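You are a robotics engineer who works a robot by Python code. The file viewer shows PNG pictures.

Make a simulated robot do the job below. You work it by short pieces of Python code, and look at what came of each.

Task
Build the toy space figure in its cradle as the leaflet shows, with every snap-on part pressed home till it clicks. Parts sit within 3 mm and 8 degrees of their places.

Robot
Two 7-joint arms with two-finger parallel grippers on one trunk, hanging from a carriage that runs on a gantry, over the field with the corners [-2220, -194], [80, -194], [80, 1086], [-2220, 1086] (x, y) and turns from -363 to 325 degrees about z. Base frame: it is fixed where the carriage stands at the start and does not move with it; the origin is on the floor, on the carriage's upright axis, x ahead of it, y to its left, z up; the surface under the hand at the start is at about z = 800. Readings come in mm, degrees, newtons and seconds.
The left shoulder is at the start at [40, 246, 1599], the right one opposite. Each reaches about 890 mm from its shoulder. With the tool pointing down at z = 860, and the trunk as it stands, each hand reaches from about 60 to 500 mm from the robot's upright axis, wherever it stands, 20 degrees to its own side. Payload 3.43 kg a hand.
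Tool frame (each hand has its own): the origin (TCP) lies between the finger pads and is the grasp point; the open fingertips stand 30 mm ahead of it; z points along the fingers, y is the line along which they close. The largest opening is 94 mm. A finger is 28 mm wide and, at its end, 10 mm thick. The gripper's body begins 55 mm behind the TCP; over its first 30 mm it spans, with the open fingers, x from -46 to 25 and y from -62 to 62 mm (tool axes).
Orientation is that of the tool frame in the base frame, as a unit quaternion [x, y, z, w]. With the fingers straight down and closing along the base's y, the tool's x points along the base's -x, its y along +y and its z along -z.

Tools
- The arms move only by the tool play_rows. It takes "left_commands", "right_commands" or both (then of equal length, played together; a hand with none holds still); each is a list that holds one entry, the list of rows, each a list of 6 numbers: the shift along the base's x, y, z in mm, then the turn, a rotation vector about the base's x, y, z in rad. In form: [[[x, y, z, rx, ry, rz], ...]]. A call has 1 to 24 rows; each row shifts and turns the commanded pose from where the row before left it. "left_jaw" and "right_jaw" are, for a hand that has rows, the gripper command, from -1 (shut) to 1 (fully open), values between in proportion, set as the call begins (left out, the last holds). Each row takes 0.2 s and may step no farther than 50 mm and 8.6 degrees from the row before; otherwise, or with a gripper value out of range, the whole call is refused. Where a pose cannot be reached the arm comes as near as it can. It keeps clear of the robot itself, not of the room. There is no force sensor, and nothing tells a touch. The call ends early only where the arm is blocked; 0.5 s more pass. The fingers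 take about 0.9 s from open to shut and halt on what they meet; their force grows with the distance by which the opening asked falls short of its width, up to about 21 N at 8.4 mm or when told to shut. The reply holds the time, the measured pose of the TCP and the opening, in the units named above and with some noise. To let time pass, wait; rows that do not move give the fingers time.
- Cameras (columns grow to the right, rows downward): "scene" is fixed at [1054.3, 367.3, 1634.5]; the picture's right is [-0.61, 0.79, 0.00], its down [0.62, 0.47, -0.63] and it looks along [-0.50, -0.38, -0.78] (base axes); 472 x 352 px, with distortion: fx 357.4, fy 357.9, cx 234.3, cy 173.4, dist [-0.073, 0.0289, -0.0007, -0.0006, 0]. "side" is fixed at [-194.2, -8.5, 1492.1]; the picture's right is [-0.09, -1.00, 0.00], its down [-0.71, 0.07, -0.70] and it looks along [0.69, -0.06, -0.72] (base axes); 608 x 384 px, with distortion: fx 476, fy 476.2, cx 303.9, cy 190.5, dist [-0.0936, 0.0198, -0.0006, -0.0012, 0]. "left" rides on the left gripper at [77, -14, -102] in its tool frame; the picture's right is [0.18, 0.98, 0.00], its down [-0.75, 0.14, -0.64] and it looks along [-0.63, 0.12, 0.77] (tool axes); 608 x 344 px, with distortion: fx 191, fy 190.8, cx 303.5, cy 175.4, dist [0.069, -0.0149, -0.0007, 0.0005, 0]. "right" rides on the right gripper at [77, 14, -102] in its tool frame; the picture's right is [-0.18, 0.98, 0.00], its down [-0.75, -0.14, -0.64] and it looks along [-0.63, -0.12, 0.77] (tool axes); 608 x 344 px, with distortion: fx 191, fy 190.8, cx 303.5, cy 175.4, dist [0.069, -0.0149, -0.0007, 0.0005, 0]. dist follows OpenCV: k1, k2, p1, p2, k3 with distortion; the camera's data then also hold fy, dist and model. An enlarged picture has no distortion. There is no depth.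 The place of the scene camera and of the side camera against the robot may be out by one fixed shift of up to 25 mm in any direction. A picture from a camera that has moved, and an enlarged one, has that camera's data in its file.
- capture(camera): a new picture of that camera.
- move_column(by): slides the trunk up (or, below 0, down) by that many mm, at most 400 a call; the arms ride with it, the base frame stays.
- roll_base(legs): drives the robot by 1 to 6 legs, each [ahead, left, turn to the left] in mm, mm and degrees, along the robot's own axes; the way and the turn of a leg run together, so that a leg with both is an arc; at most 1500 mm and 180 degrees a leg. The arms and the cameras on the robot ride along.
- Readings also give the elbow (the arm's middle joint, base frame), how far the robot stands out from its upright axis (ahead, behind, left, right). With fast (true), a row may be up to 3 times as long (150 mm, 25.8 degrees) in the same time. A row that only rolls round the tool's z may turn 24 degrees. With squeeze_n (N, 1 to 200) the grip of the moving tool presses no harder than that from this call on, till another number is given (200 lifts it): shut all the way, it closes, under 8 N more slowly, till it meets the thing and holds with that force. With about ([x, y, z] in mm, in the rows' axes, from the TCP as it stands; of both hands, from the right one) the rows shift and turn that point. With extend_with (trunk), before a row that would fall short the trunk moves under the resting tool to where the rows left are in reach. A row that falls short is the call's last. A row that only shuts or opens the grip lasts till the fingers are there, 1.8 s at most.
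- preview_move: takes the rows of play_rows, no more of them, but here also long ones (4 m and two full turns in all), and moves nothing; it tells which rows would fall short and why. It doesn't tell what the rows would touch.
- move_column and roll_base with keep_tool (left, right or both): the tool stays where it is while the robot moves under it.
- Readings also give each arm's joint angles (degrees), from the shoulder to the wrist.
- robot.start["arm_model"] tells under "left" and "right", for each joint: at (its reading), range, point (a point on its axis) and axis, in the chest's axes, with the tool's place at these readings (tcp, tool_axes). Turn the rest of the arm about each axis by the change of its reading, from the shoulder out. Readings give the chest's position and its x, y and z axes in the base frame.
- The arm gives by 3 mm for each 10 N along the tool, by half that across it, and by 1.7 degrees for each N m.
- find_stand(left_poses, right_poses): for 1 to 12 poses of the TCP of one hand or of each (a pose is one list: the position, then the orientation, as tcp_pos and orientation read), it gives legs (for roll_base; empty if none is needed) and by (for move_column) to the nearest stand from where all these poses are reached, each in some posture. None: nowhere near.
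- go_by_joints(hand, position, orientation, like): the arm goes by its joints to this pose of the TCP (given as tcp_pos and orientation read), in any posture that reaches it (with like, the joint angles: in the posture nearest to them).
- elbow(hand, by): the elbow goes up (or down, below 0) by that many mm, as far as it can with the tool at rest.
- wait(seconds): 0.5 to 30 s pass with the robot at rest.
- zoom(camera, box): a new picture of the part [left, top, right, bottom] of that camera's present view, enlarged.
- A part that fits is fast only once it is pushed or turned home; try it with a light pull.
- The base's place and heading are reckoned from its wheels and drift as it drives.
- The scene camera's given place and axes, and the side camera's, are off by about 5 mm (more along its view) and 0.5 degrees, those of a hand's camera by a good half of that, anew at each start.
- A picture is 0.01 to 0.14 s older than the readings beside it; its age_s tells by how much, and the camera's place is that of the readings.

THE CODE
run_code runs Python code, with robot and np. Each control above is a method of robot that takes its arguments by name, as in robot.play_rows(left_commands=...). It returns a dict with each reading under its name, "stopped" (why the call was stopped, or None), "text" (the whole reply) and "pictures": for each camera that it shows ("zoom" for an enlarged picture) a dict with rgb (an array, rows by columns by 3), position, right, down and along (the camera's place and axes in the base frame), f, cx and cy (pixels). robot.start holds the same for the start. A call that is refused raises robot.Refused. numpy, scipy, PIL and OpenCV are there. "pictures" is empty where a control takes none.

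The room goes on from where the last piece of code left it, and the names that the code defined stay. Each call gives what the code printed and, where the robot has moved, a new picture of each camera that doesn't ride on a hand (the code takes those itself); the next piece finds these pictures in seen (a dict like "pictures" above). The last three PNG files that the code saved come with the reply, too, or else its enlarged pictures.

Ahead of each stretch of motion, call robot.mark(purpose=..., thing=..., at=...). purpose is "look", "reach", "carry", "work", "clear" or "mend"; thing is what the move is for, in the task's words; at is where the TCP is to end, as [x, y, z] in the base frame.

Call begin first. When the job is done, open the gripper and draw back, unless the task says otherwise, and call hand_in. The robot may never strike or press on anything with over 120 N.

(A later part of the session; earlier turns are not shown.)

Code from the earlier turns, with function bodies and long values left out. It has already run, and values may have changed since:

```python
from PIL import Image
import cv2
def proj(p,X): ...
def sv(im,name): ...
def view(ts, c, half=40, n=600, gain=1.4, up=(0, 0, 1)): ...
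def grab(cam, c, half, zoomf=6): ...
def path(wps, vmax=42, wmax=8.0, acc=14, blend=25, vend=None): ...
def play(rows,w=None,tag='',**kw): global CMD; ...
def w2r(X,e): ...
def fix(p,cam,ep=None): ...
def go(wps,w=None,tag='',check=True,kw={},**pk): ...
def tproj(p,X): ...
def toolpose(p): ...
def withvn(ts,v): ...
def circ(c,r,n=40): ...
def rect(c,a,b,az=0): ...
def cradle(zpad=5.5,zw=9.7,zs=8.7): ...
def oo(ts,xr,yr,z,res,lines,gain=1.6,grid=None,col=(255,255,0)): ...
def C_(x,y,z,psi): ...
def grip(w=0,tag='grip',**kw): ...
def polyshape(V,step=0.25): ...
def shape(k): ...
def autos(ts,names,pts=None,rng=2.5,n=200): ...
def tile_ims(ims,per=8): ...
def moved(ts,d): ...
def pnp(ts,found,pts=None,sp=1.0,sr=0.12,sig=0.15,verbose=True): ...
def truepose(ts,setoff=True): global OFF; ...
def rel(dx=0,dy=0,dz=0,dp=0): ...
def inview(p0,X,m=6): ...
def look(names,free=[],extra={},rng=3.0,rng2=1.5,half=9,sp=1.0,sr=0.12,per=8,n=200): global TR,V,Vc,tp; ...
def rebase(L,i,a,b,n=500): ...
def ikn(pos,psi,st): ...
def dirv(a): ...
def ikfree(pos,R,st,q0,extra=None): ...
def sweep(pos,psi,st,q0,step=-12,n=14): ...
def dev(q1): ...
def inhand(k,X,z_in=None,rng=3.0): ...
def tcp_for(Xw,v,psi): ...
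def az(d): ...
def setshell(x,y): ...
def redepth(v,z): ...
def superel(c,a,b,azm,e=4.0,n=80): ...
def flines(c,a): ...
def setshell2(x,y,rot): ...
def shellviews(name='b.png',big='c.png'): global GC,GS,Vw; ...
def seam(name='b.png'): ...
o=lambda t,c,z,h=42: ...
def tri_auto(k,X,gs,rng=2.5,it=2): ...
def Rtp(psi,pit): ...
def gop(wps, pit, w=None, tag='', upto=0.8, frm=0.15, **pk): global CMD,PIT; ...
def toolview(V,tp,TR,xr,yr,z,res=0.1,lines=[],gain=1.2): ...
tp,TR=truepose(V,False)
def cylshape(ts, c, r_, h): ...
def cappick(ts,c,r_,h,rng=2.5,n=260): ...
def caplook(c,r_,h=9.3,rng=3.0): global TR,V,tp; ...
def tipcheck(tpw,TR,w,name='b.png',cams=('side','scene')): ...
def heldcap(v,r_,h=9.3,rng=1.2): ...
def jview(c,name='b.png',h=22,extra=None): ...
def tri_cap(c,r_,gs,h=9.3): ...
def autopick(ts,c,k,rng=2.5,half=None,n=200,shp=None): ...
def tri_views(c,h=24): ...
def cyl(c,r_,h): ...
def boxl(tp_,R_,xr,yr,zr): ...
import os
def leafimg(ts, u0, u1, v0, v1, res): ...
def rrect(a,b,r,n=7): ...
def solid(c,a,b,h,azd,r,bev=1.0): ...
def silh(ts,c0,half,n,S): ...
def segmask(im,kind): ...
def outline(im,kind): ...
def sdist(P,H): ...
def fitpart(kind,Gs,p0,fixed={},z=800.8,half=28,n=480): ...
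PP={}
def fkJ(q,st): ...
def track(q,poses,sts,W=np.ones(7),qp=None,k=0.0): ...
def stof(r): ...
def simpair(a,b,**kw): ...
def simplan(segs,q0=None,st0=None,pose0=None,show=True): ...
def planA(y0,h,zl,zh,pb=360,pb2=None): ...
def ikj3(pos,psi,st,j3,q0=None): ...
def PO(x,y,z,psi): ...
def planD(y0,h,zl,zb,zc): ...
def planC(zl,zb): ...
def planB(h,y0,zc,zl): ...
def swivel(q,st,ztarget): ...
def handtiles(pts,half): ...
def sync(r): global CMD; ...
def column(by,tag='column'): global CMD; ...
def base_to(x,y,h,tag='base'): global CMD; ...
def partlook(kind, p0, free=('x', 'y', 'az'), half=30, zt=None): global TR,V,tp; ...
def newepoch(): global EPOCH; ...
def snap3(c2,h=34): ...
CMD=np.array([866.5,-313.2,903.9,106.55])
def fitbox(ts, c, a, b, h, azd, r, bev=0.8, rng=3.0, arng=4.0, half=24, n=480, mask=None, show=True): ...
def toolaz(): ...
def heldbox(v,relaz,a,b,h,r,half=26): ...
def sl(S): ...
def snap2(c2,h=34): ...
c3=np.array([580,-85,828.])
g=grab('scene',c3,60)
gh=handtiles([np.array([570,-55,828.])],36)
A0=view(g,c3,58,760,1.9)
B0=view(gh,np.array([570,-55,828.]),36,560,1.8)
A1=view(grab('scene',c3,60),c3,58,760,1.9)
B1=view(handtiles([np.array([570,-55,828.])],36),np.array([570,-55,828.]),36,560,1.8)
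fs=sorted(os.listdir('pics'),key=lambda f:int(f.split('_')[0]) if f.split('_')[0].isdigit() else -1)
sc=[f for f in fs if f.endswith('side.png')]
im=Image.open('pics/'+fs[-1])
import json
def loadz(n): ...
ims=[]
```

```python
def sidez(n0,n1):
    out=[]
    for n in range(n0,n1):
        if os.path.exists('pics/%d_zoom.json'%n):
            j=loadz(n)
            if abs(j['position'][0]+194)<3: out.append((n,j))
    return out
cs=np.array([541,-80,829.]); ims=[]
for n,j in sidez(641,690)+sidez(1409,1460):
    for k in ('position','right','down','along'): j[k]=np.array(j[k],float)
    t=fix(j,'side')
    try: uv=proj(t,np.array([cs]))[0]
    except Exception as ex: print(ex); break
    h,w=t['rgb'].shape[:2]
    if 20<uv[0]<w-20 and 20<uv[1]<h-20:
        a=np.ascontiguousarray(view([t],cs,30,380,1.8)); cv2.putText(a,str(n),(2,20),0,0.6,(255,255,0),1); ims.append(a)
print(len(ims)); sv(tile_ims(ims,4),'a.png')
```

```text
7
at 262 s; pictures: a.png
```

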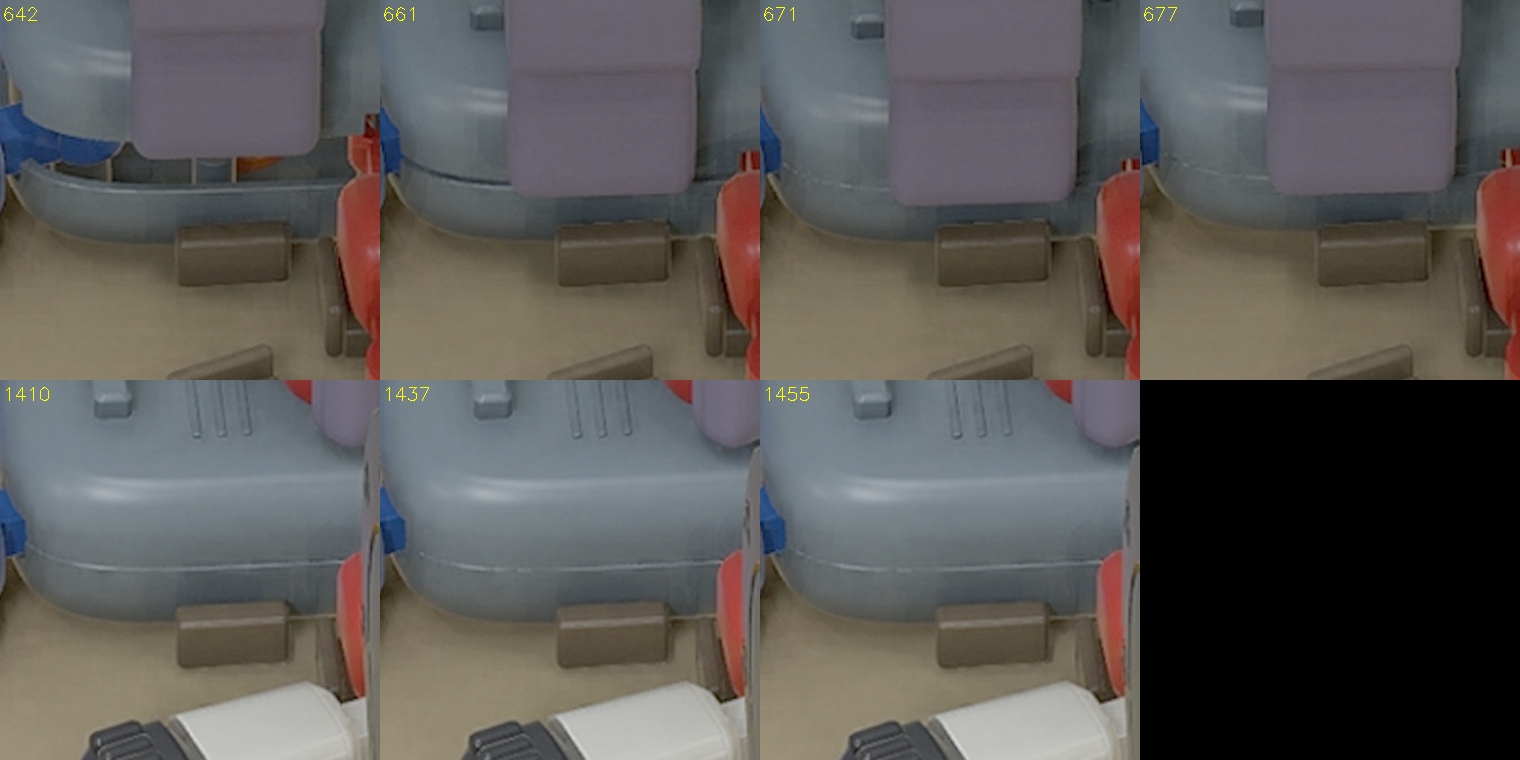

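```python
robot.mark(purpose='mend',thing='front shell',at=[570,-65.8,875])
play([[0,-0.15,-1.6,0,0,0],[0,0,-1.6,0,0,0],[0,0,-1.5,0,0,0]],tag='lower')
f1,f2=look(['cap0','cap1'],free=['hstop0'],sp=1.5,sr=0.12,half=13)
A2=view(grab('scene',c3,60),c3,58,760,1.9); B2=view(handtiles([np.array([570,-55,828.])],36),np.array([570,-55,828.]),36,760,1.8)
sv(np.hstack([A2,B2]),'b.png')
```

```text
lower t 262.6 stop None tcp [572.3, -65.9, 874.4] psi 90.32 tilt [-0.16 -0.16] w 25.4 | cmd [570.9  -64.51 875.    90.4 ] 
    q [12.2, 32.4, 67.1, 57.8, 10.6, -92.4, 84.0] elb [208.1, -82.8, 1083.2] chest [-254.3, -75.0, 1343.3] hd 75.4 L [-199.2, 385.3, 814.0]
true tcp [570.45 -67.21 875.65] psi 90.31 tilt [-0.07 -0.17] OFF [ 0.45  2.7  -0.65  0.09]
pnp shift [-0.19  0.76 -1.17] turn [ 0.01 -0.   -0.01] res {'cap0': 0.03, 'cap1': 0.03}
true tcp [570.25 -66.41 874.46] psi 90.30 tilt [-0.07 -0.15] OFF [0.65 1.91 0.54 0.1 ]
hstop0 [570.23 -48.37 822.  ] moved [0.16 0.54]
at 263 s; pictures: scene, side, a.png, b.png
```

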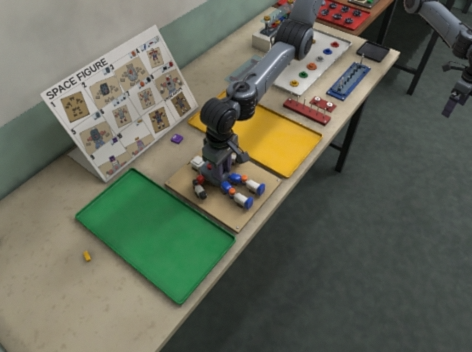

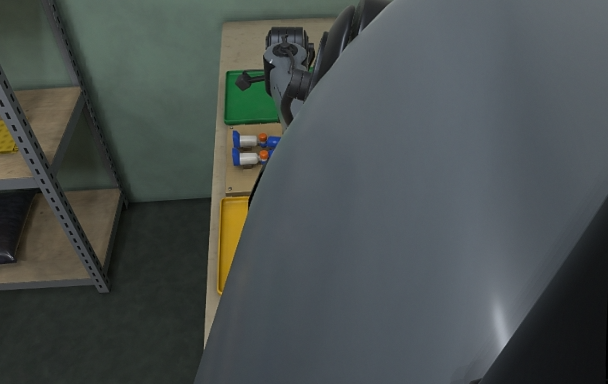

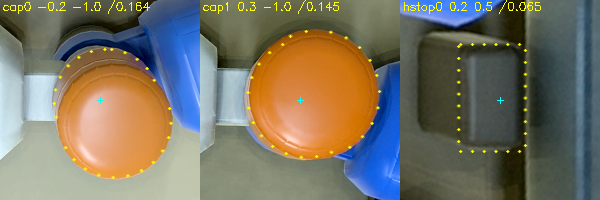

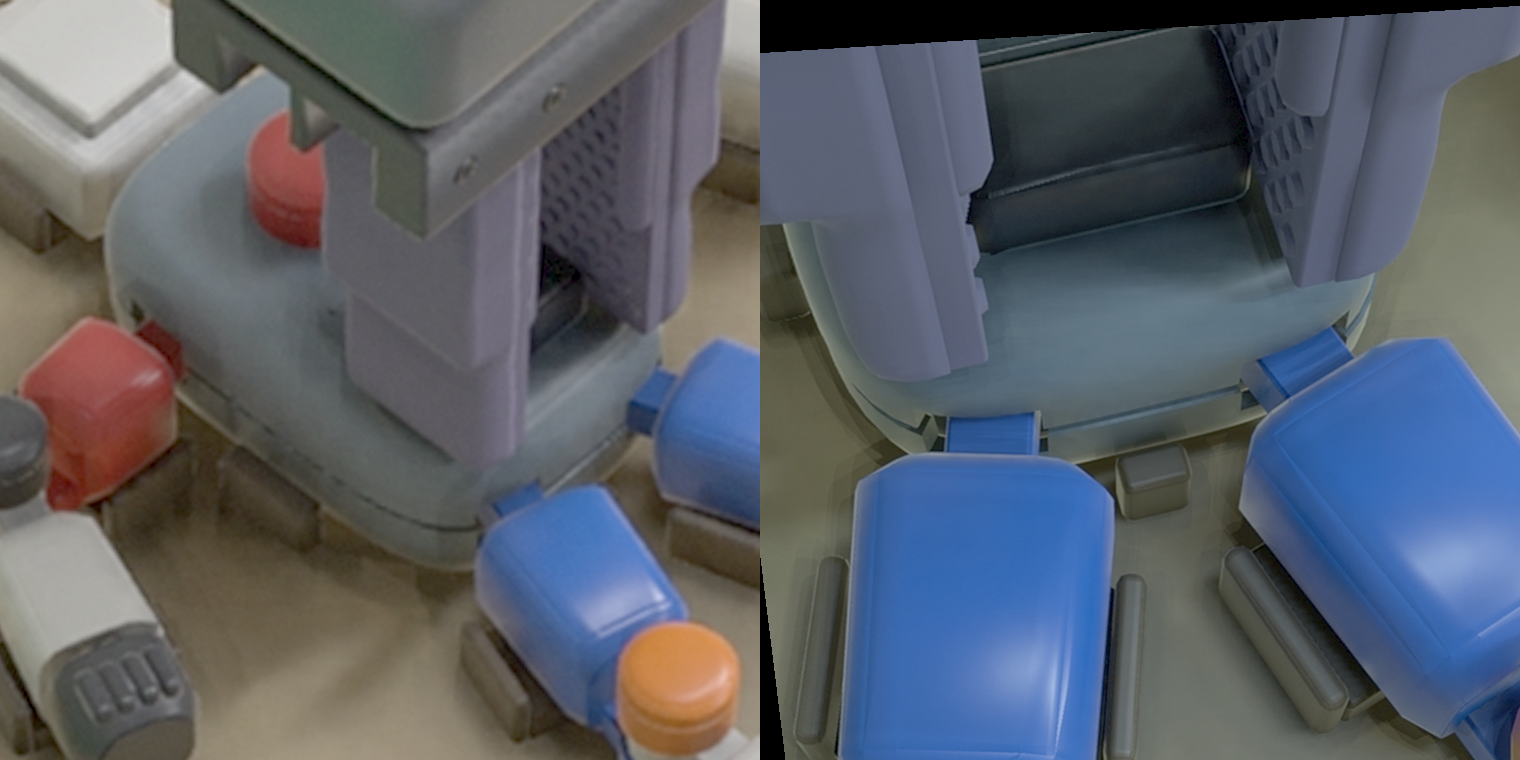

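```python
grip(69,'open')
A2=view(grab('scene',c3,60),c3,58,760,1.9)
OFF=np.array([0.8,1.5,1.2,0.1])
robot.mark(purpose='mend',thing='front shell',at=[570,-86,863])
go([C_(570.1,-86,863.2,90.2)],tag='shell',acc=7)
f1,f2=look(['cap0','cap1','hstop0'],sp=1.5,sr=0.12,half=13)
A3=view(grab('scene',c3,60),c3,58,760,1.9)
sv(np.hstack([A2,A3]),'b.png')
sv(view(handtiles([np.array([570,-75,835.])],55),np.array([570,-75,835.]),60,900,1.8),'c.png')
```

```text
open t 263.7 stop None tcp [570.3, -65.1, 872.8] psi 90.32 tilt [-0.24 -0.24] w 69.1 | cmd [570.9  -64.51 875.    90.4 ] 
    q [12.2, 32.3, 66.9, 57.6, 10.7, -92.1, 84.0] elb [208.1, -82.8, 1083.2] chest [-254.5, -75.1, 1343.2] hd 75.4 L [-199.5, 385.2, 813.9]
shell t 264.7 stop None tcp [571.2, -86.0, 863.4] psi 90.32 tilt [-0.24 -0.24] w 69.1 | cmd [570.9 -84.5 864.4  90.3] 
    q [11.0, 32.7, 69.6, 56.1, 10.1, -90.6, 82.3] elb [207.5, -87.1, 1082.5] chest [-254.5, -75.2, 1343.2] hd 75.4 L [-199.5, 385.0, 813.8]
true tcp [570.48 -87.07 863.61] psi 90.33 tilt [-0.14 -0.2 ] OFF [ 0.42  2.57  0.79 -0.03]
pnp shift [-1.06  0.34 -1.55] turn [-0.    0.01 -0.05] res {'cap0': 0.1, 'hstop0': 0.1}
true tcp [569.32 -86.73 862.08] psi 90.28 tilt [-0.15 -0.21] OFF [1.58 2.23 2.32 0.02]
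at 265 s; pictures: scene, side, a.png, b.png, c.png
```

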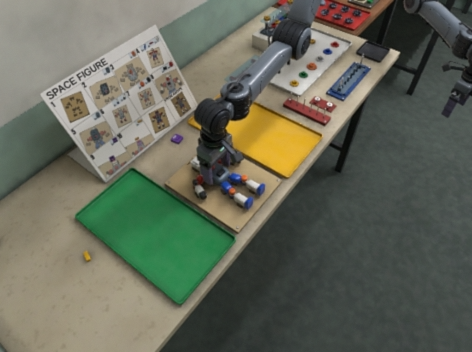

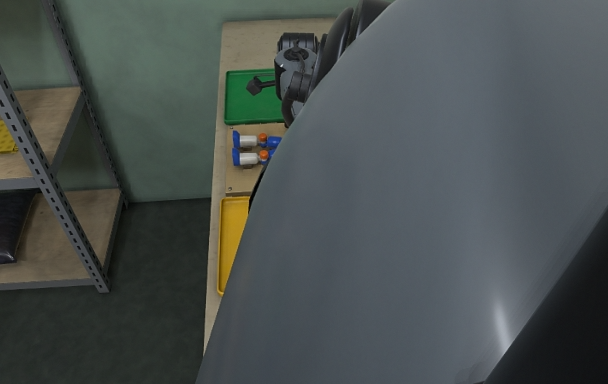

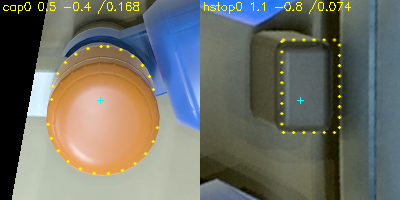

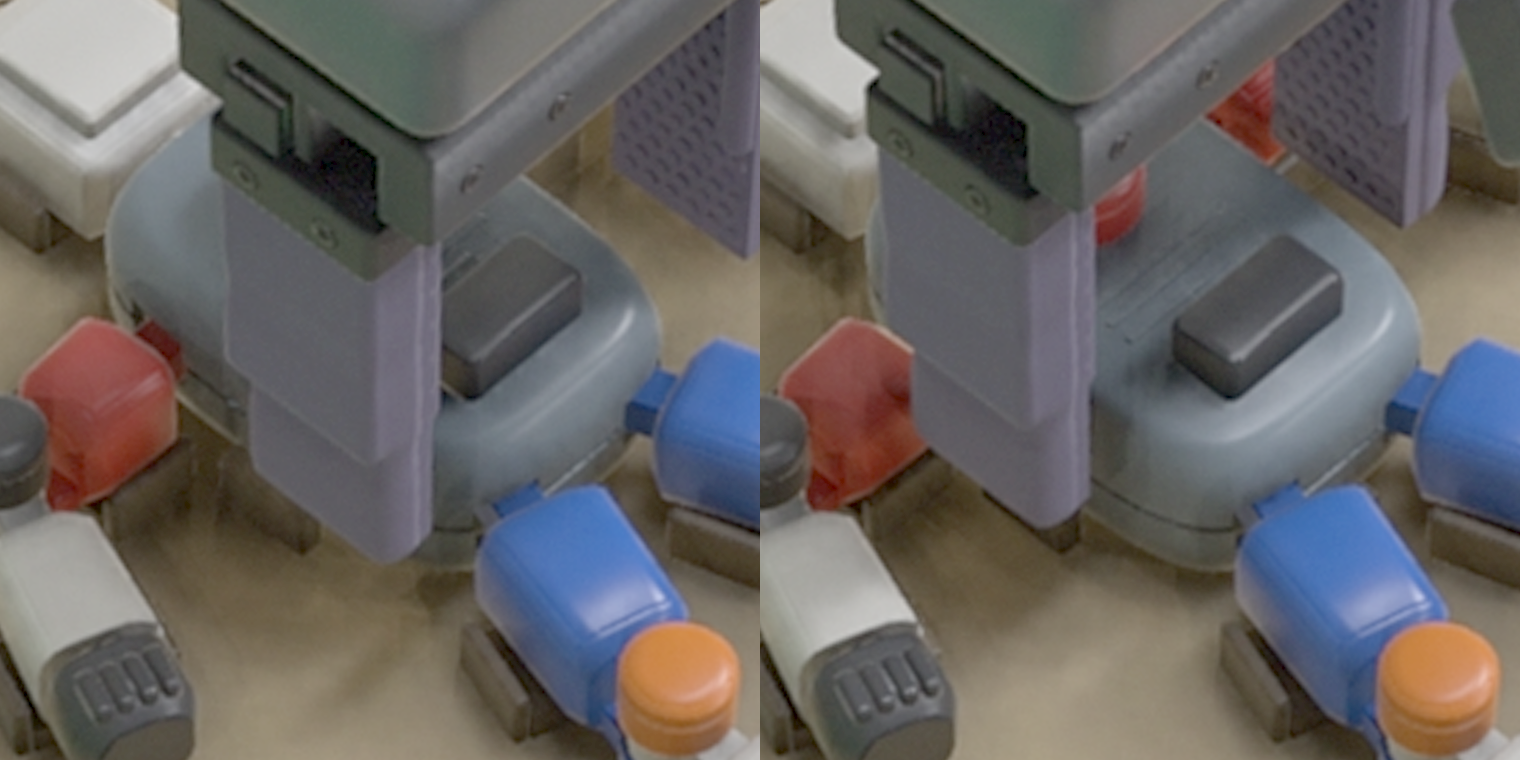

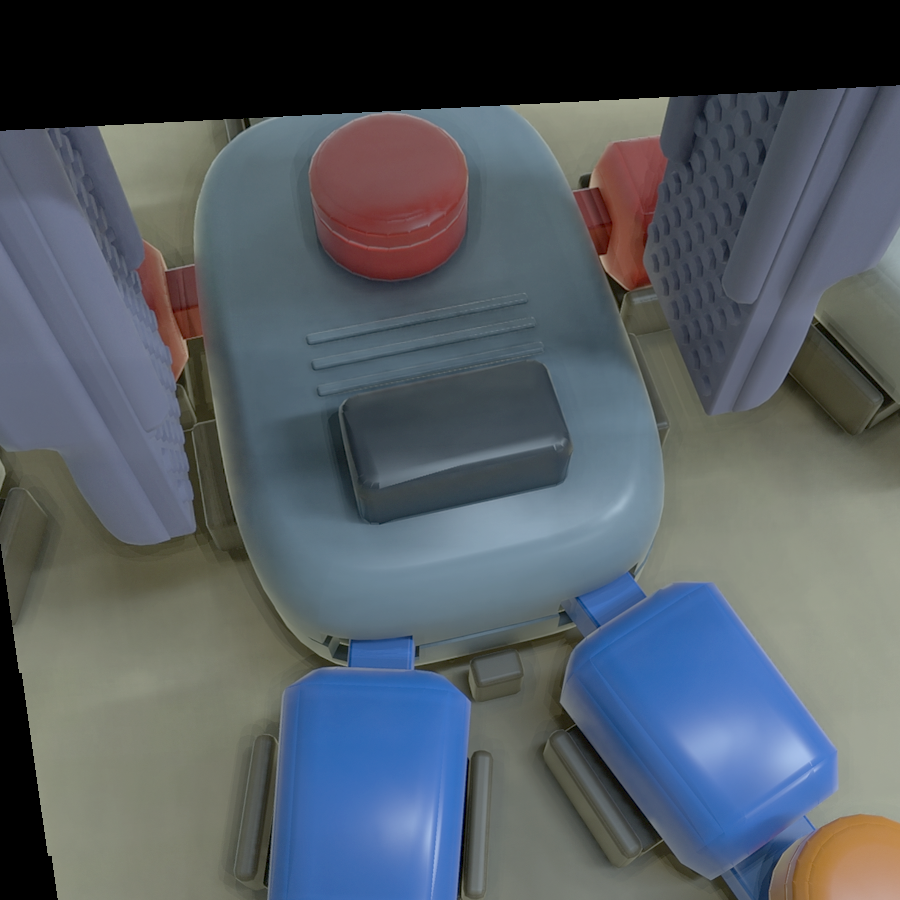

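```python
grip(0,'grip')
robot.mark(purpose='work',thing='front shell (press home)',at=[570,-86.5,861.5])
play([[0,0,-2.1,0,0,0]]*4+[[0]*6],tag='press')
f1,f2=look(['cap0','cap1','hstop0'],sp=1.5,sr=0.12,half=13)
A3=view(grab('scene',c3,60),c3,58,760,1.9); ch=np.array([570,-62,832.]); B3=view(handtiles([ch],42),ch,42,760,1.8)
sv(np.hstack([A3,B3]),'b.png')
TVp=toolview(handtiles([tp+TR@[20,0,32]],45),tp,TR,(-30,60),(-45,45),32,0.18)
```

```text
grip t 266.1 stop None tcp [571.2, -85.8, 863.4] psi 90.32 tilt [-0.24 -0.24] w 57.2 | cmd [570.9 -84.5 864.4  90.3] 
    q [11.0, 32.7, 69.6, 56.1, 10.1, -90.6, 82.3] elb [207.5, -87.1, 1082.5] chest [-254.6, -75.2, 1343.2] hd 75.4 L [-199.6, 385.1, 813.8]
press t 267.2 stop None tcp [570.7, -85.0, 862.6] psi 90.16 tilt [-0.32 -0.32] w 57.2 | cmd [570.9 -84.5 856.   90.3] 
    q [11.1, 32.8, 69.4, 55.5, 10.2, -90.2, 82.3] elb [210.3, -88.1, 1080.0] chest [-254.2, -75.2, 1343.4] hd 75.4 L [-199.6, 384.9, 812.4]
true tcp [571.97 -86.27 862.5 ] psi 90.19 tilt [-0.15 -0.34] OFF [-1.07  1.77 -6.5   0.11]
pnp shift [-1.59 -0.15 -1.69] turn [-0.01  0.02 -0.05] res {'cap0': 0.1, 'hstop0': 0.11}
true tcp [570.27 -86.43 860.83] psi 90.13 tilt [-0.17 -0.35] OFF [ 0.63  1.93 -4.83  0.17]
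at 267 s; pictures: scene, side, a.png, b.png
```

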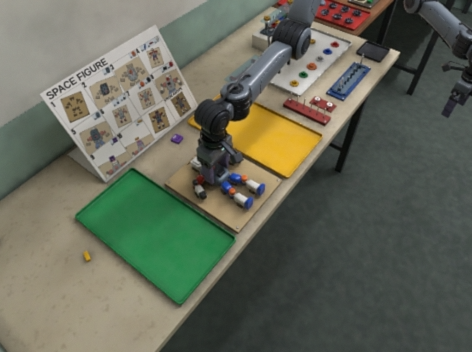

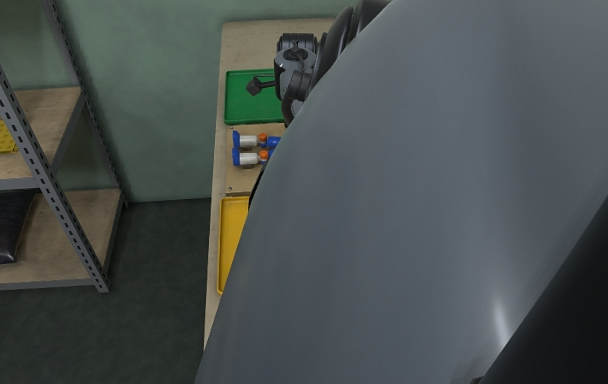

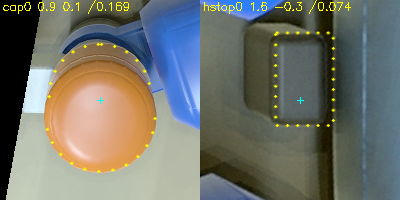

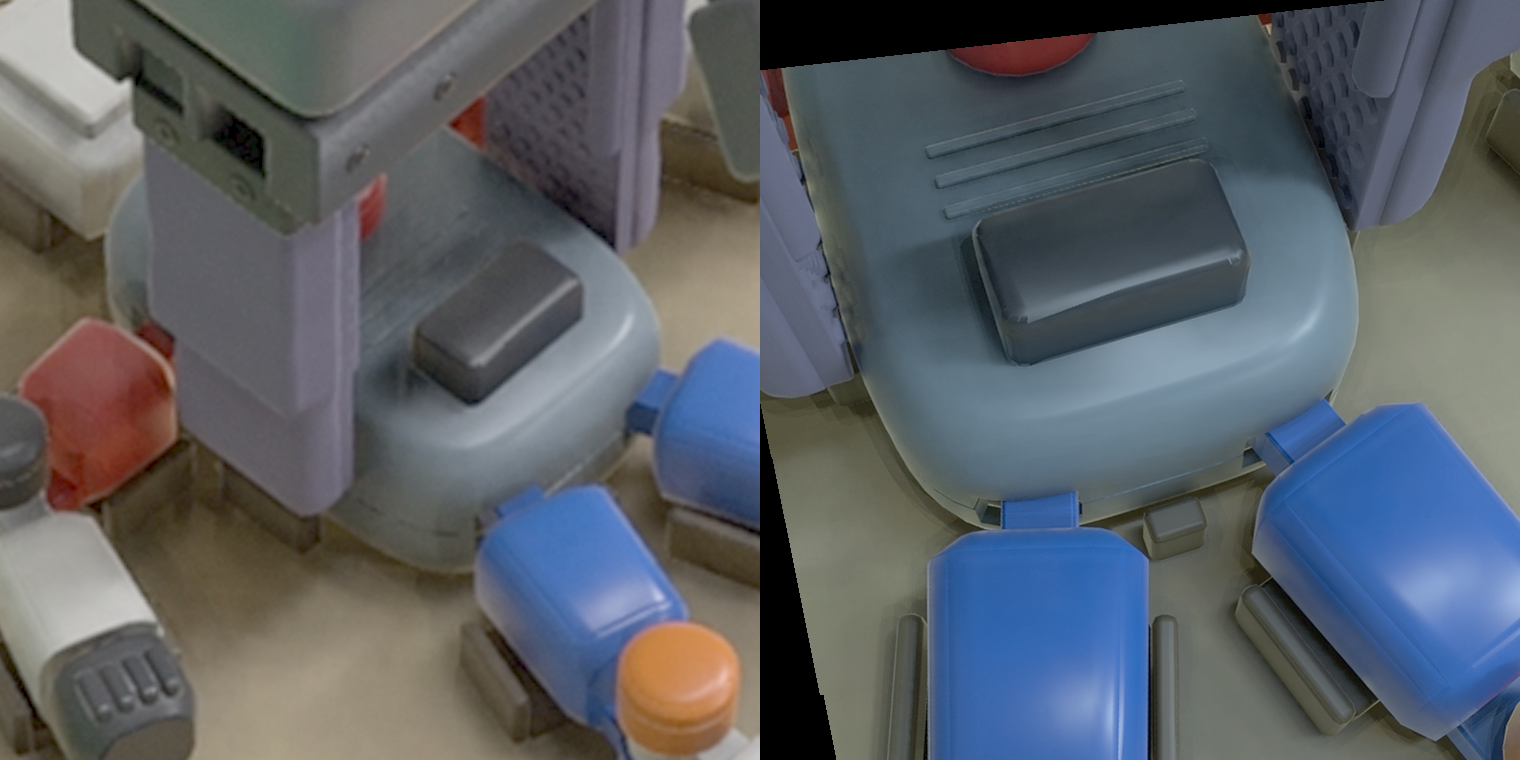

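```python
robot.mark(purpose='work',thing='front shell (light pull)',at=[570,-86.5,863.7])
play([[0.05,0,2.0,0,0,0]]*3+[[0.05,0,1.1,0,0,0]]*3,tag='pull')
f1,f2=look(['cap0','cap1','hstop0'],sp=1.5,sr=0.12,half=13)
A4=view(grab('scene',c3,60),c3,58,760,1.9); B4=view(handtiles([ch],42),ch,42,760,1.8)
sv(np.hstack([A4,B4]),'b.png')
TVq=toolview(handtiles([tp+TR@[20,0,32]],45),tp,TR,(-30,60),(-45,45),32,0.18)
sv(np.hstack([TVp,TVq,cv2.absdiff(TVp,TVq)*3]),'c.png')
```

```text
pull t 268.9 stop None tcp [570.9, -84.9, 864.1] psi 90.32 tilt [-0.24 -0.24] w 57.2 | cmd [571.2 -84.5 865.3  90.3] 
    q [11.1, 32.8, 69.5, 56.0, 10.3, -90.6, 82.1] elb [210.3, -88.1, 1080.0] chest [-254.6, -75.2, 1343.2] hd 75.4 L [-199.4, 386.1, 812.8]
true tcp [571.33 -86.41 865.3 ] psi 90.28 tilt [-0.3  -0.23] OFF [-0.13  1.91  0.    0.02]
pnp shift [-1.74 -0.08 -3.13] turn [0.05 0.02 0.11] res {'cap0': 0.22, 'hstop0': 0.24}
true tcp [569.7  -86.44 862.11] psi 90.38 tilt [-0.32 -0.19] OFF [ 1.5   1.94  3.19 -0.08]
at 269 s; pictures: scene, side, a.png, b.png, c.png
```

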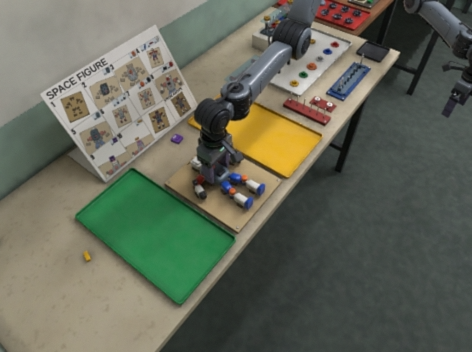

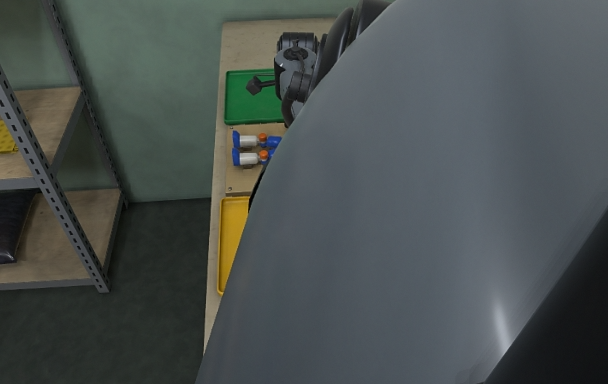

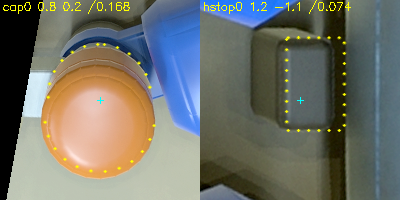

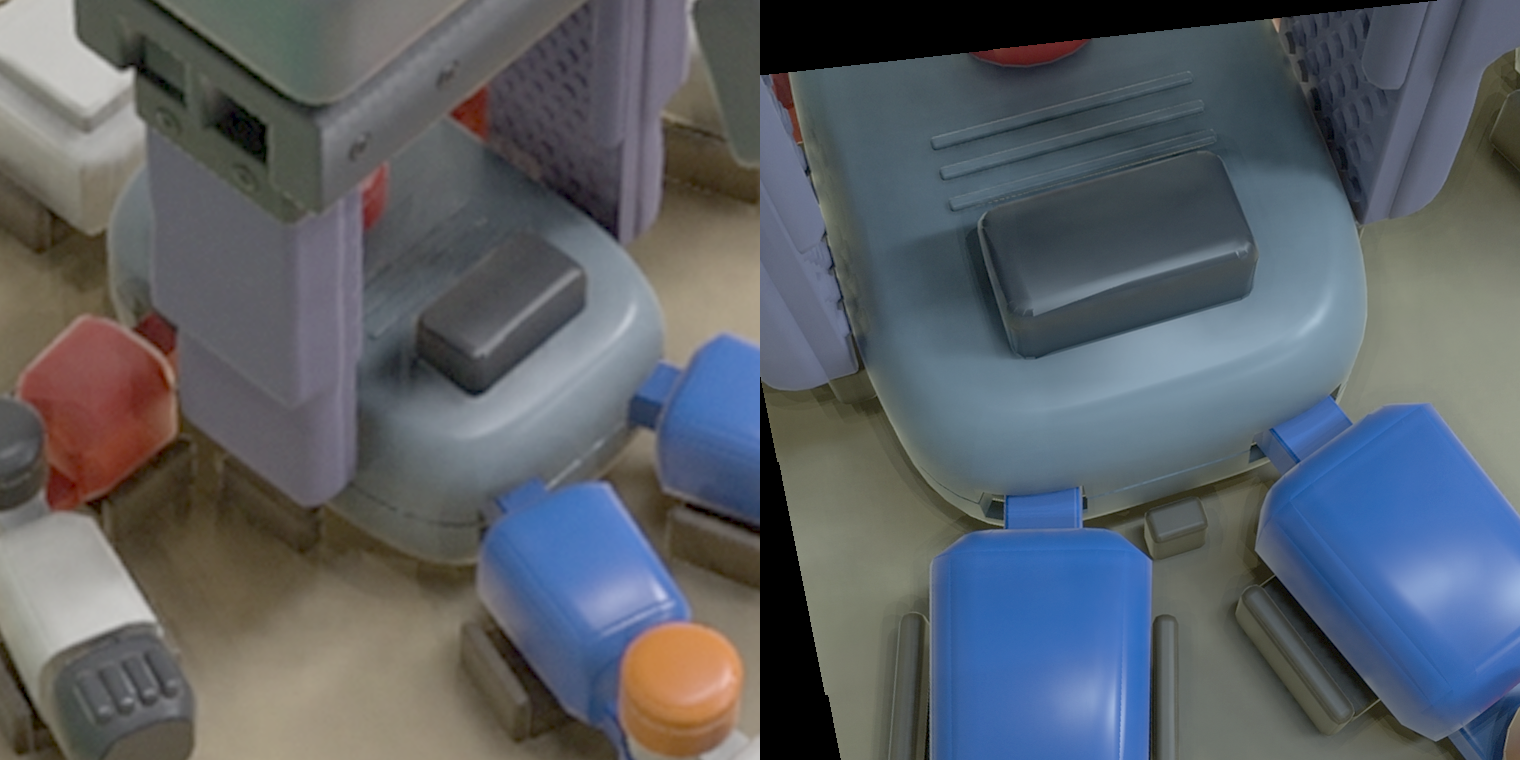

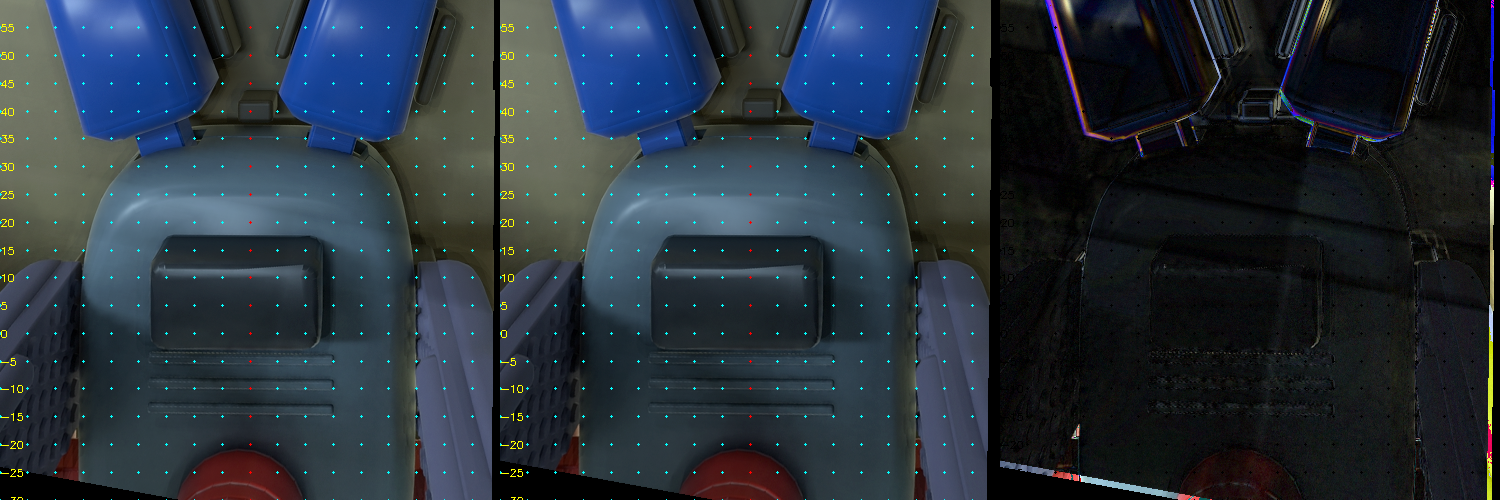

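```python
robot.mark(purpose='clear',thing='front shell',at=[570,-86.5,895])
play([[0,0,-1.3,0,0,0],[0,0,-1.2,0,0,0]],tag='down')
grip(68,'open')
fp=np.array([PP['face']['x'],PP['face']['y'],800.8]); psi=98.5
OFF=np.array([0.9,1.7,1.5,0.0])
T=tcp_for(fp,np.array([0,0,32.8]),psi); print(T)
robot.mark(purpose='reach',thing='purple face plate',at=[float(x) for x in T])
go([rel(dz=36),C_(T[0]+4,T[1]+18,893,psi),C_(T[0],T[1],T[2]+19,psi)],tag='hover face',blend=14)
V=partlook('face',PP['face'],half=34)
X,a_,im=fitbox(V,fp,31,31,8.5,-81.5,3.9,bev=1.0,half=30,n=600); v=(X-tp)@TR
print('seen at',(X-fp).round(2),'az %.2f'%a_,'in hand',v.round(2),'rel az %.2f'%(a_-toolaz()))
c=np.array([570,-110,840.]); GC=grab('scene',c,75)
sv(np.hstack([im,view(GC,c,72,600,1.7)]),'a.png')
```

```text
down t 269.5 stop None tcp [571.9, -84.8, 862.1] psi 90.32 tilt [-0.16 -0.16] w 57.2 | cmd [571.2 -84.5 862.8  90.3] 
    q [11.2, 32.9, 69.5, 55.6, 10.4, -90.2, 82.1] elb [215.2, -90.6, 1082.1] chest [-254.6, -75.2, 1343.2] hd 75.4 L [-199.3, 386.1, 812.8]
open t 270.2 stop None tcp [572.0, -84.8, 862.2] psi 90.32 tilt [-0.16 -0.16] w 68.3 | cmd [571.2 -84.5 862.8  90.3] 
    q [11.2, 32.9, 69.5, 55.6, 10.4, -90.2, 82.1] elb [215.2, -90.6, 1082.1] chest [-254.6, -75.2, 1343.2] hd 75.4 L [-199.3, 386.1, 812.7]
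[ 520.20095061 -294.75326978  833.6       ]
hover face t 272.4 stop None tcp [519.9, -294.2, 853.7] psi 98.28 tilt [-0.09  0.07] w 68.3 | cmd [ 521.1  -293.05  854.1    98.5 ] 
    q [-3.4, 30.8, 96.6, 59.7, 3.6, -90.8, 58.2] elb [182.5, -167.7, 1069.8] chest [-254.5, -75.3, 1343.2] hd 75.4 L [-199.2, 385.8, 812.6]
true tcp [ 520.66 -296.36  853.63] psi 98.26 tilt [-0.03  0.05] OFF [0.44 3.3  0.47 0.24]
seen at [ 0.99 -1.68  0.  ] az -80.82 in hand [-0.2   0.53 52.91] rel az -179.08
at 272 s; pictures: scene, side, a.png
```

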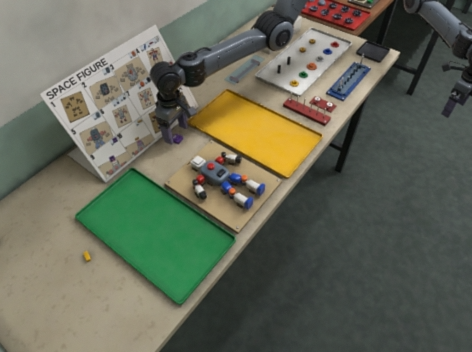

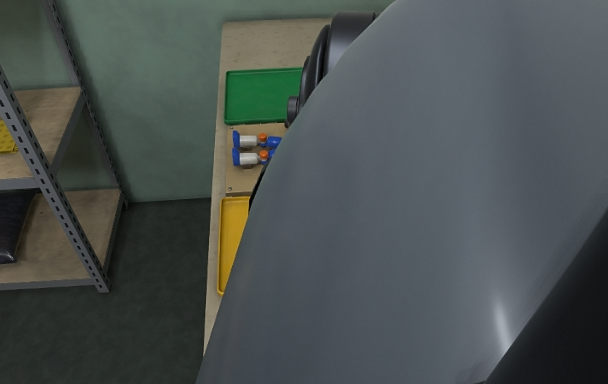

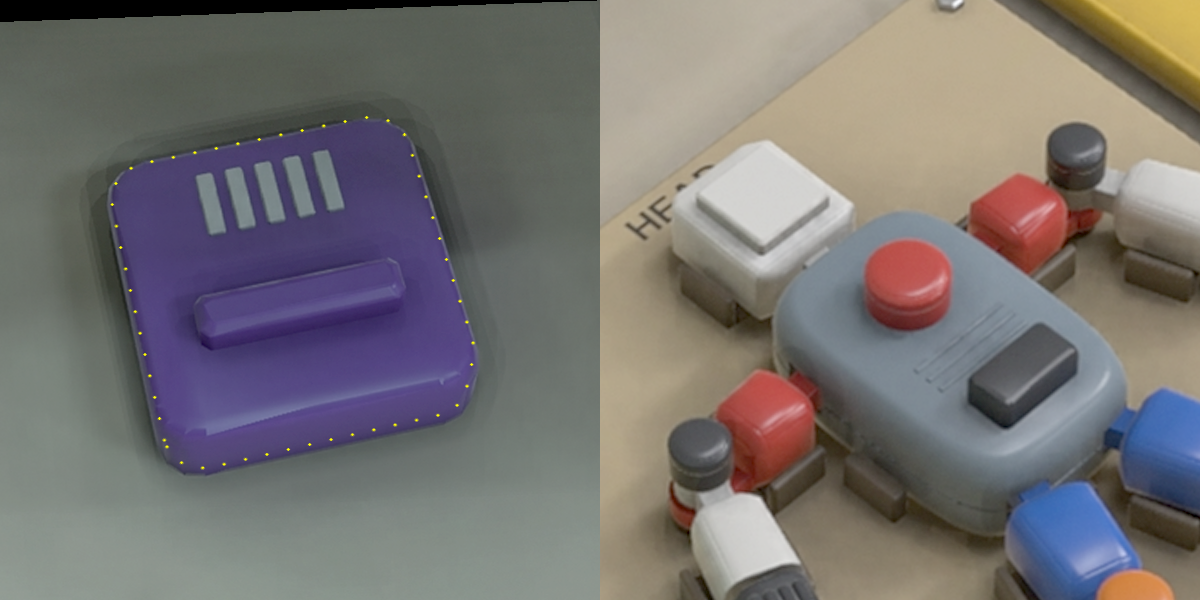

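```python
go([[CMD[0]+0.3,CMD[1],834.8,CMD[3]+0.3]],w=45,tag='down',acc=8)
grip(0,'grip')
V=partlook('face',PP['face'],half=34)
ims=[]
for a,h in ((31,8.5),(31.6,8.8)):
    X,a_,im=fitbox(V,tp+TR@[0,0,0]-[0,0,tp[2]-800.8],a,a,h,toolaz()-180,3.9,bev=1.0,rng=2.0,arng=2,half=28,n=600); vf=(X-tp)@TR; ims.append(im)
    print('az %.2f'%a_,'in hand',vf.round(2),'rel az %.2f'%(a_-toolaz()))
sv(np.hstack(ims),'a.png')
```

```text
down t 273.3 stop None tcp [520.3, -293.7, 833.1] psi 98.76 tilt [0. 0.] w 45.4 | cmd [ 521.4  -293.05  834.8    98.8 ] 
    q [-3.4, 31.3, 96.8, 55.9, 3.4, -87.4, 57.7] elb [185.6, -165.1, 1073.4] chest [-254.6, -75.2, 1343.2] hd 75.4 L [-199.3, 386.2, 812.7]
grip t 274.3 stop None tcp [520.4, -293.6, 833.0] psi 98.76 tilt [ 0.09 -0.07] w 31.4 | cmd [ 521.4  -293.05  834.8    98.8 ] 
    q [-3.4, 31.3, 96.8, 55.9, 3.4, -87.3, 57.7] elb [185.6, -165.1, 1073.4] chest [-254.6, -75.2, 1343.2] hd 75.4 L [-199.3, 386.1, 812.7]
true tcp [ 521.24 -295.73  834.28] psi 98.81 tilt [-0.02  0.02] OFF [ 0.16  2.67  0.52 -0.01]
az -80.72 in hand [-1.    0.08 33.12] rel az -179.54
az -80.66 in hand [-1.300e-01 -2.000e-02  3.312e+01] rel az -179.48
at 274 s; pictures: scene, side, a.png
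```

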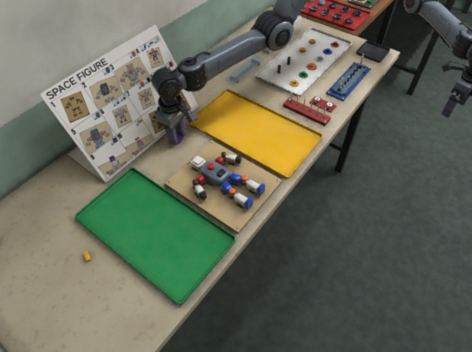

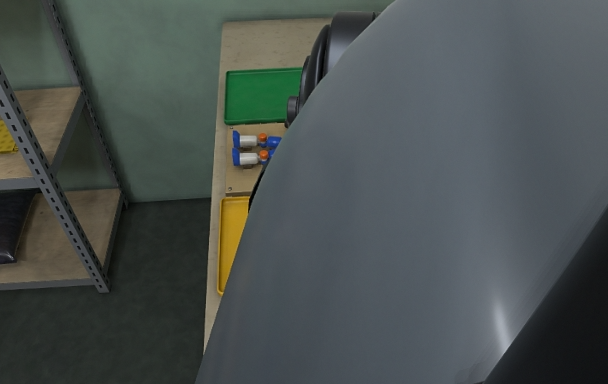

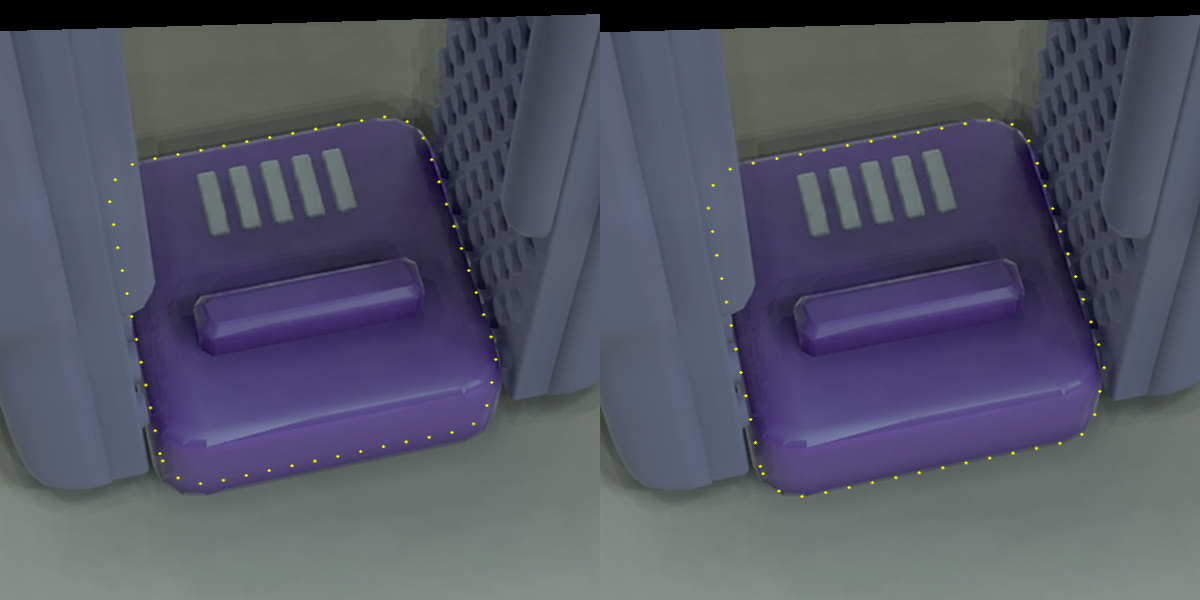

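```python
cb=np.array([570,-157.4,841.])
GC=grab('scene',cb,32)
def oldtiles(n0,n1,cam):
    out=[]
    for n in range(n0,n1):
        if os.path.exists('pics/%d_zoom.json'%n):
            j=loadz(n)
            if abs(j['position'][0]-(-194 if cam=='side' else 1054))<3:
                for k in ('position','right','down','along'): j[k]=np.array(j[k],float)
                out.append(fix(j,cam))
    return out
So,Co=oldtiles(1074,1087,'side'),oldtiles(1040,1044,'scene')
print(len(So),len(Co))
allS=[]
for n0,n1 in ((1000,1024),(1024,1064),(1064,1136),(1136,1260)):
    ts_=oldtiles(n0,n1,'side'); ok=[t for t in ts_ if (lambda uv:0<uv[:,0].min() and uv[:,0].max()<t['rgb'].shape[1] and 0<uv[:,1].min() and uv[:,1].max()<t['rgb'].shape[0])(proj(t,rect(cb,26,26)))]
    print(n0,len(ok)); allS+=ok
ims=[]
for g in [GC]+[[t] for t in allS[-7:]]:
    ims.append(oo(g,[548,592],[-179.4,-135.4],841.5,0.115,[rect([570,-157.4,841.5],22,22),rect([570,-157.4,838],23,23)],gain=1.2))
sv(tile_ims(ims,4),'a.png')
```

```text
0 1
1000 0
1024 2
1064 5
1136 6
at 274 s; pictures: a.png
```

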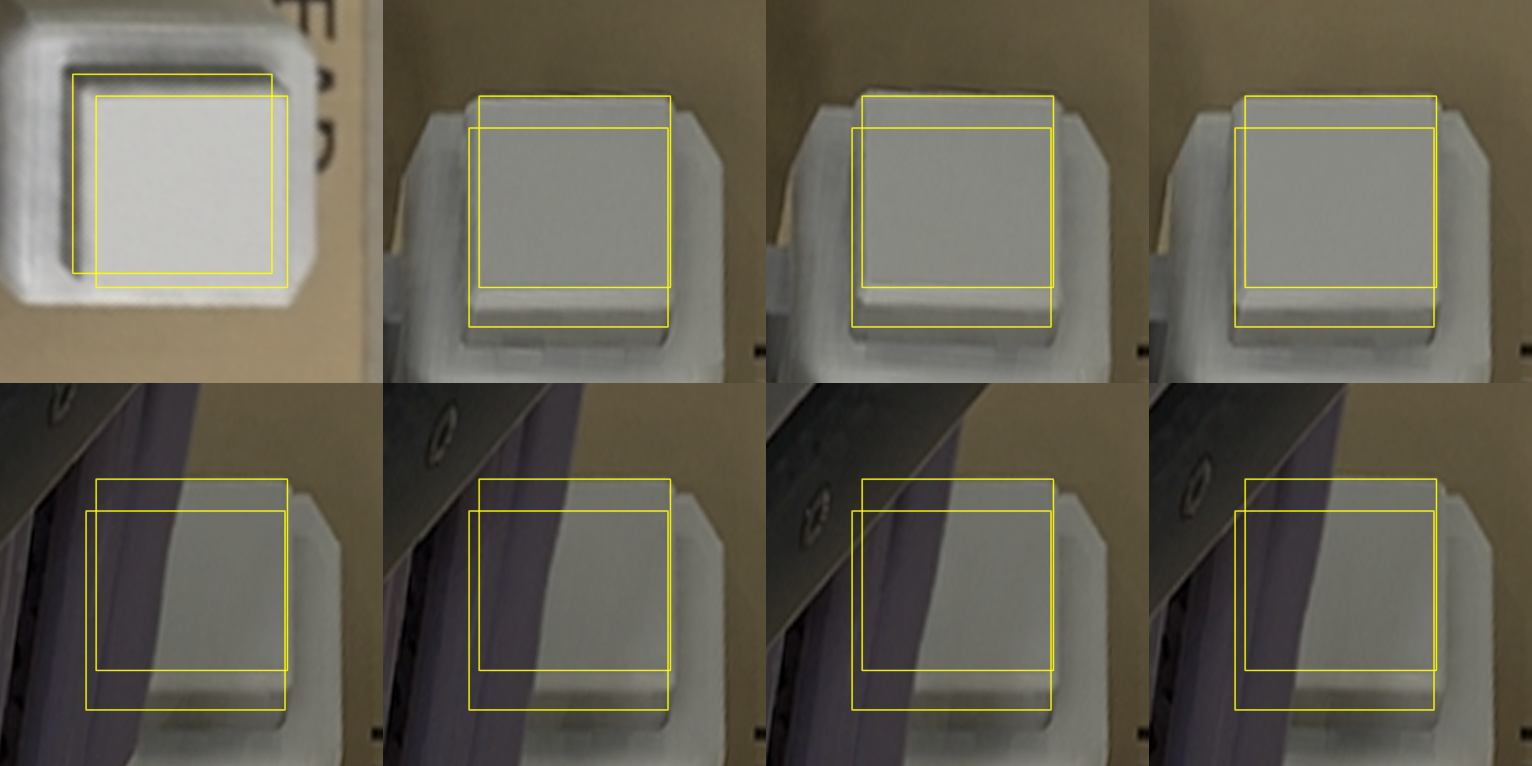

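```python
boss=np.array([569.6,-157.5,836.8]); psi=269.6
OFF=np.array([0.9,1.6,1.3,0.0])
T=tcp_for([boss[0],boss[1],851.5],vf,psi); print(T)
robot.mark(purpose='carry',thing='purple face plate',at=[float(T[0]),float(T[1]),869.9])
wps=[rel(dz=40,dy=6,dp=8),C_(T[0]-3,T[1]-10,T[2]+7,psi-6),C_(*T,psi)]
rows=path(wps,blend=14,wmax=8.4,acc=20,vend=16); print(len(rows))
for i in range(0,1): print(robot.preview_move(right_commands=[rows[:24]])['text'])
play(rows,tag='hover boss')
f1,f2=look(['screw1','screw3'],sp=1.5,sr=0.1,half=12)
X,a_,im=heldbox(vf,-179.5,31.6,31.6,8.8,3.9,half=30)
c=np.array([boss[0],boss[1]-8,840.])
gh=handtiles([c],30)
Lh=[rect(boss,24,24),rect(boss+[0,0,3.7],24,24)]
sv(np.hstack([cv2.resize(im,(600,600)),oo(gh,[545,593],[-190,-142],836.8,0.08,Lh,gain=1.3,grid=5)[:600,:600]]),'b.png')
```

```text
[ 569.57990078 -157.62768336  884.62496029]
23
every row is in reach
hover boss t 279.4 stop None tcp [570.4, -155.4, 885.5] psi -90.49 tilt [0.08 0.08] w 31.4 | cmd [ 570.48 -156.03  885.92  269.6 ] 
    q [-2.5, 46.3, 83.1, 40.9, -66.2, -81.7, -33.0] elb [251.8, -169.1, 1131.9] chest [-254.5, -75.0, 1343.1] hd 75.4 L [-199.1, 386.3, 812.8]
true tcp [ 571.64 -155.59  885.23] psi 269.53 tilt [0.24 0.11] OFF [-1.16 -0.44  0.7   0.07]
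pnp shift [-1.51  0.81 -0.23] turn [0.01 0.02 0.02] res {'screw1': 0.01, 'screw3': 0.01}
true tcp [ 570.07 -154.75  885.  ] psi 269.55 tilt [0.22 0.12] OFF [ 0.41 -1.28  0.93  0.05]
held world [ 569.89 -154.6   851.87] az -269.95 in hand [-0.08  0.3  33.12] rel -179.51
at 279 s; pictures: scene, side, a.png, b.png
```

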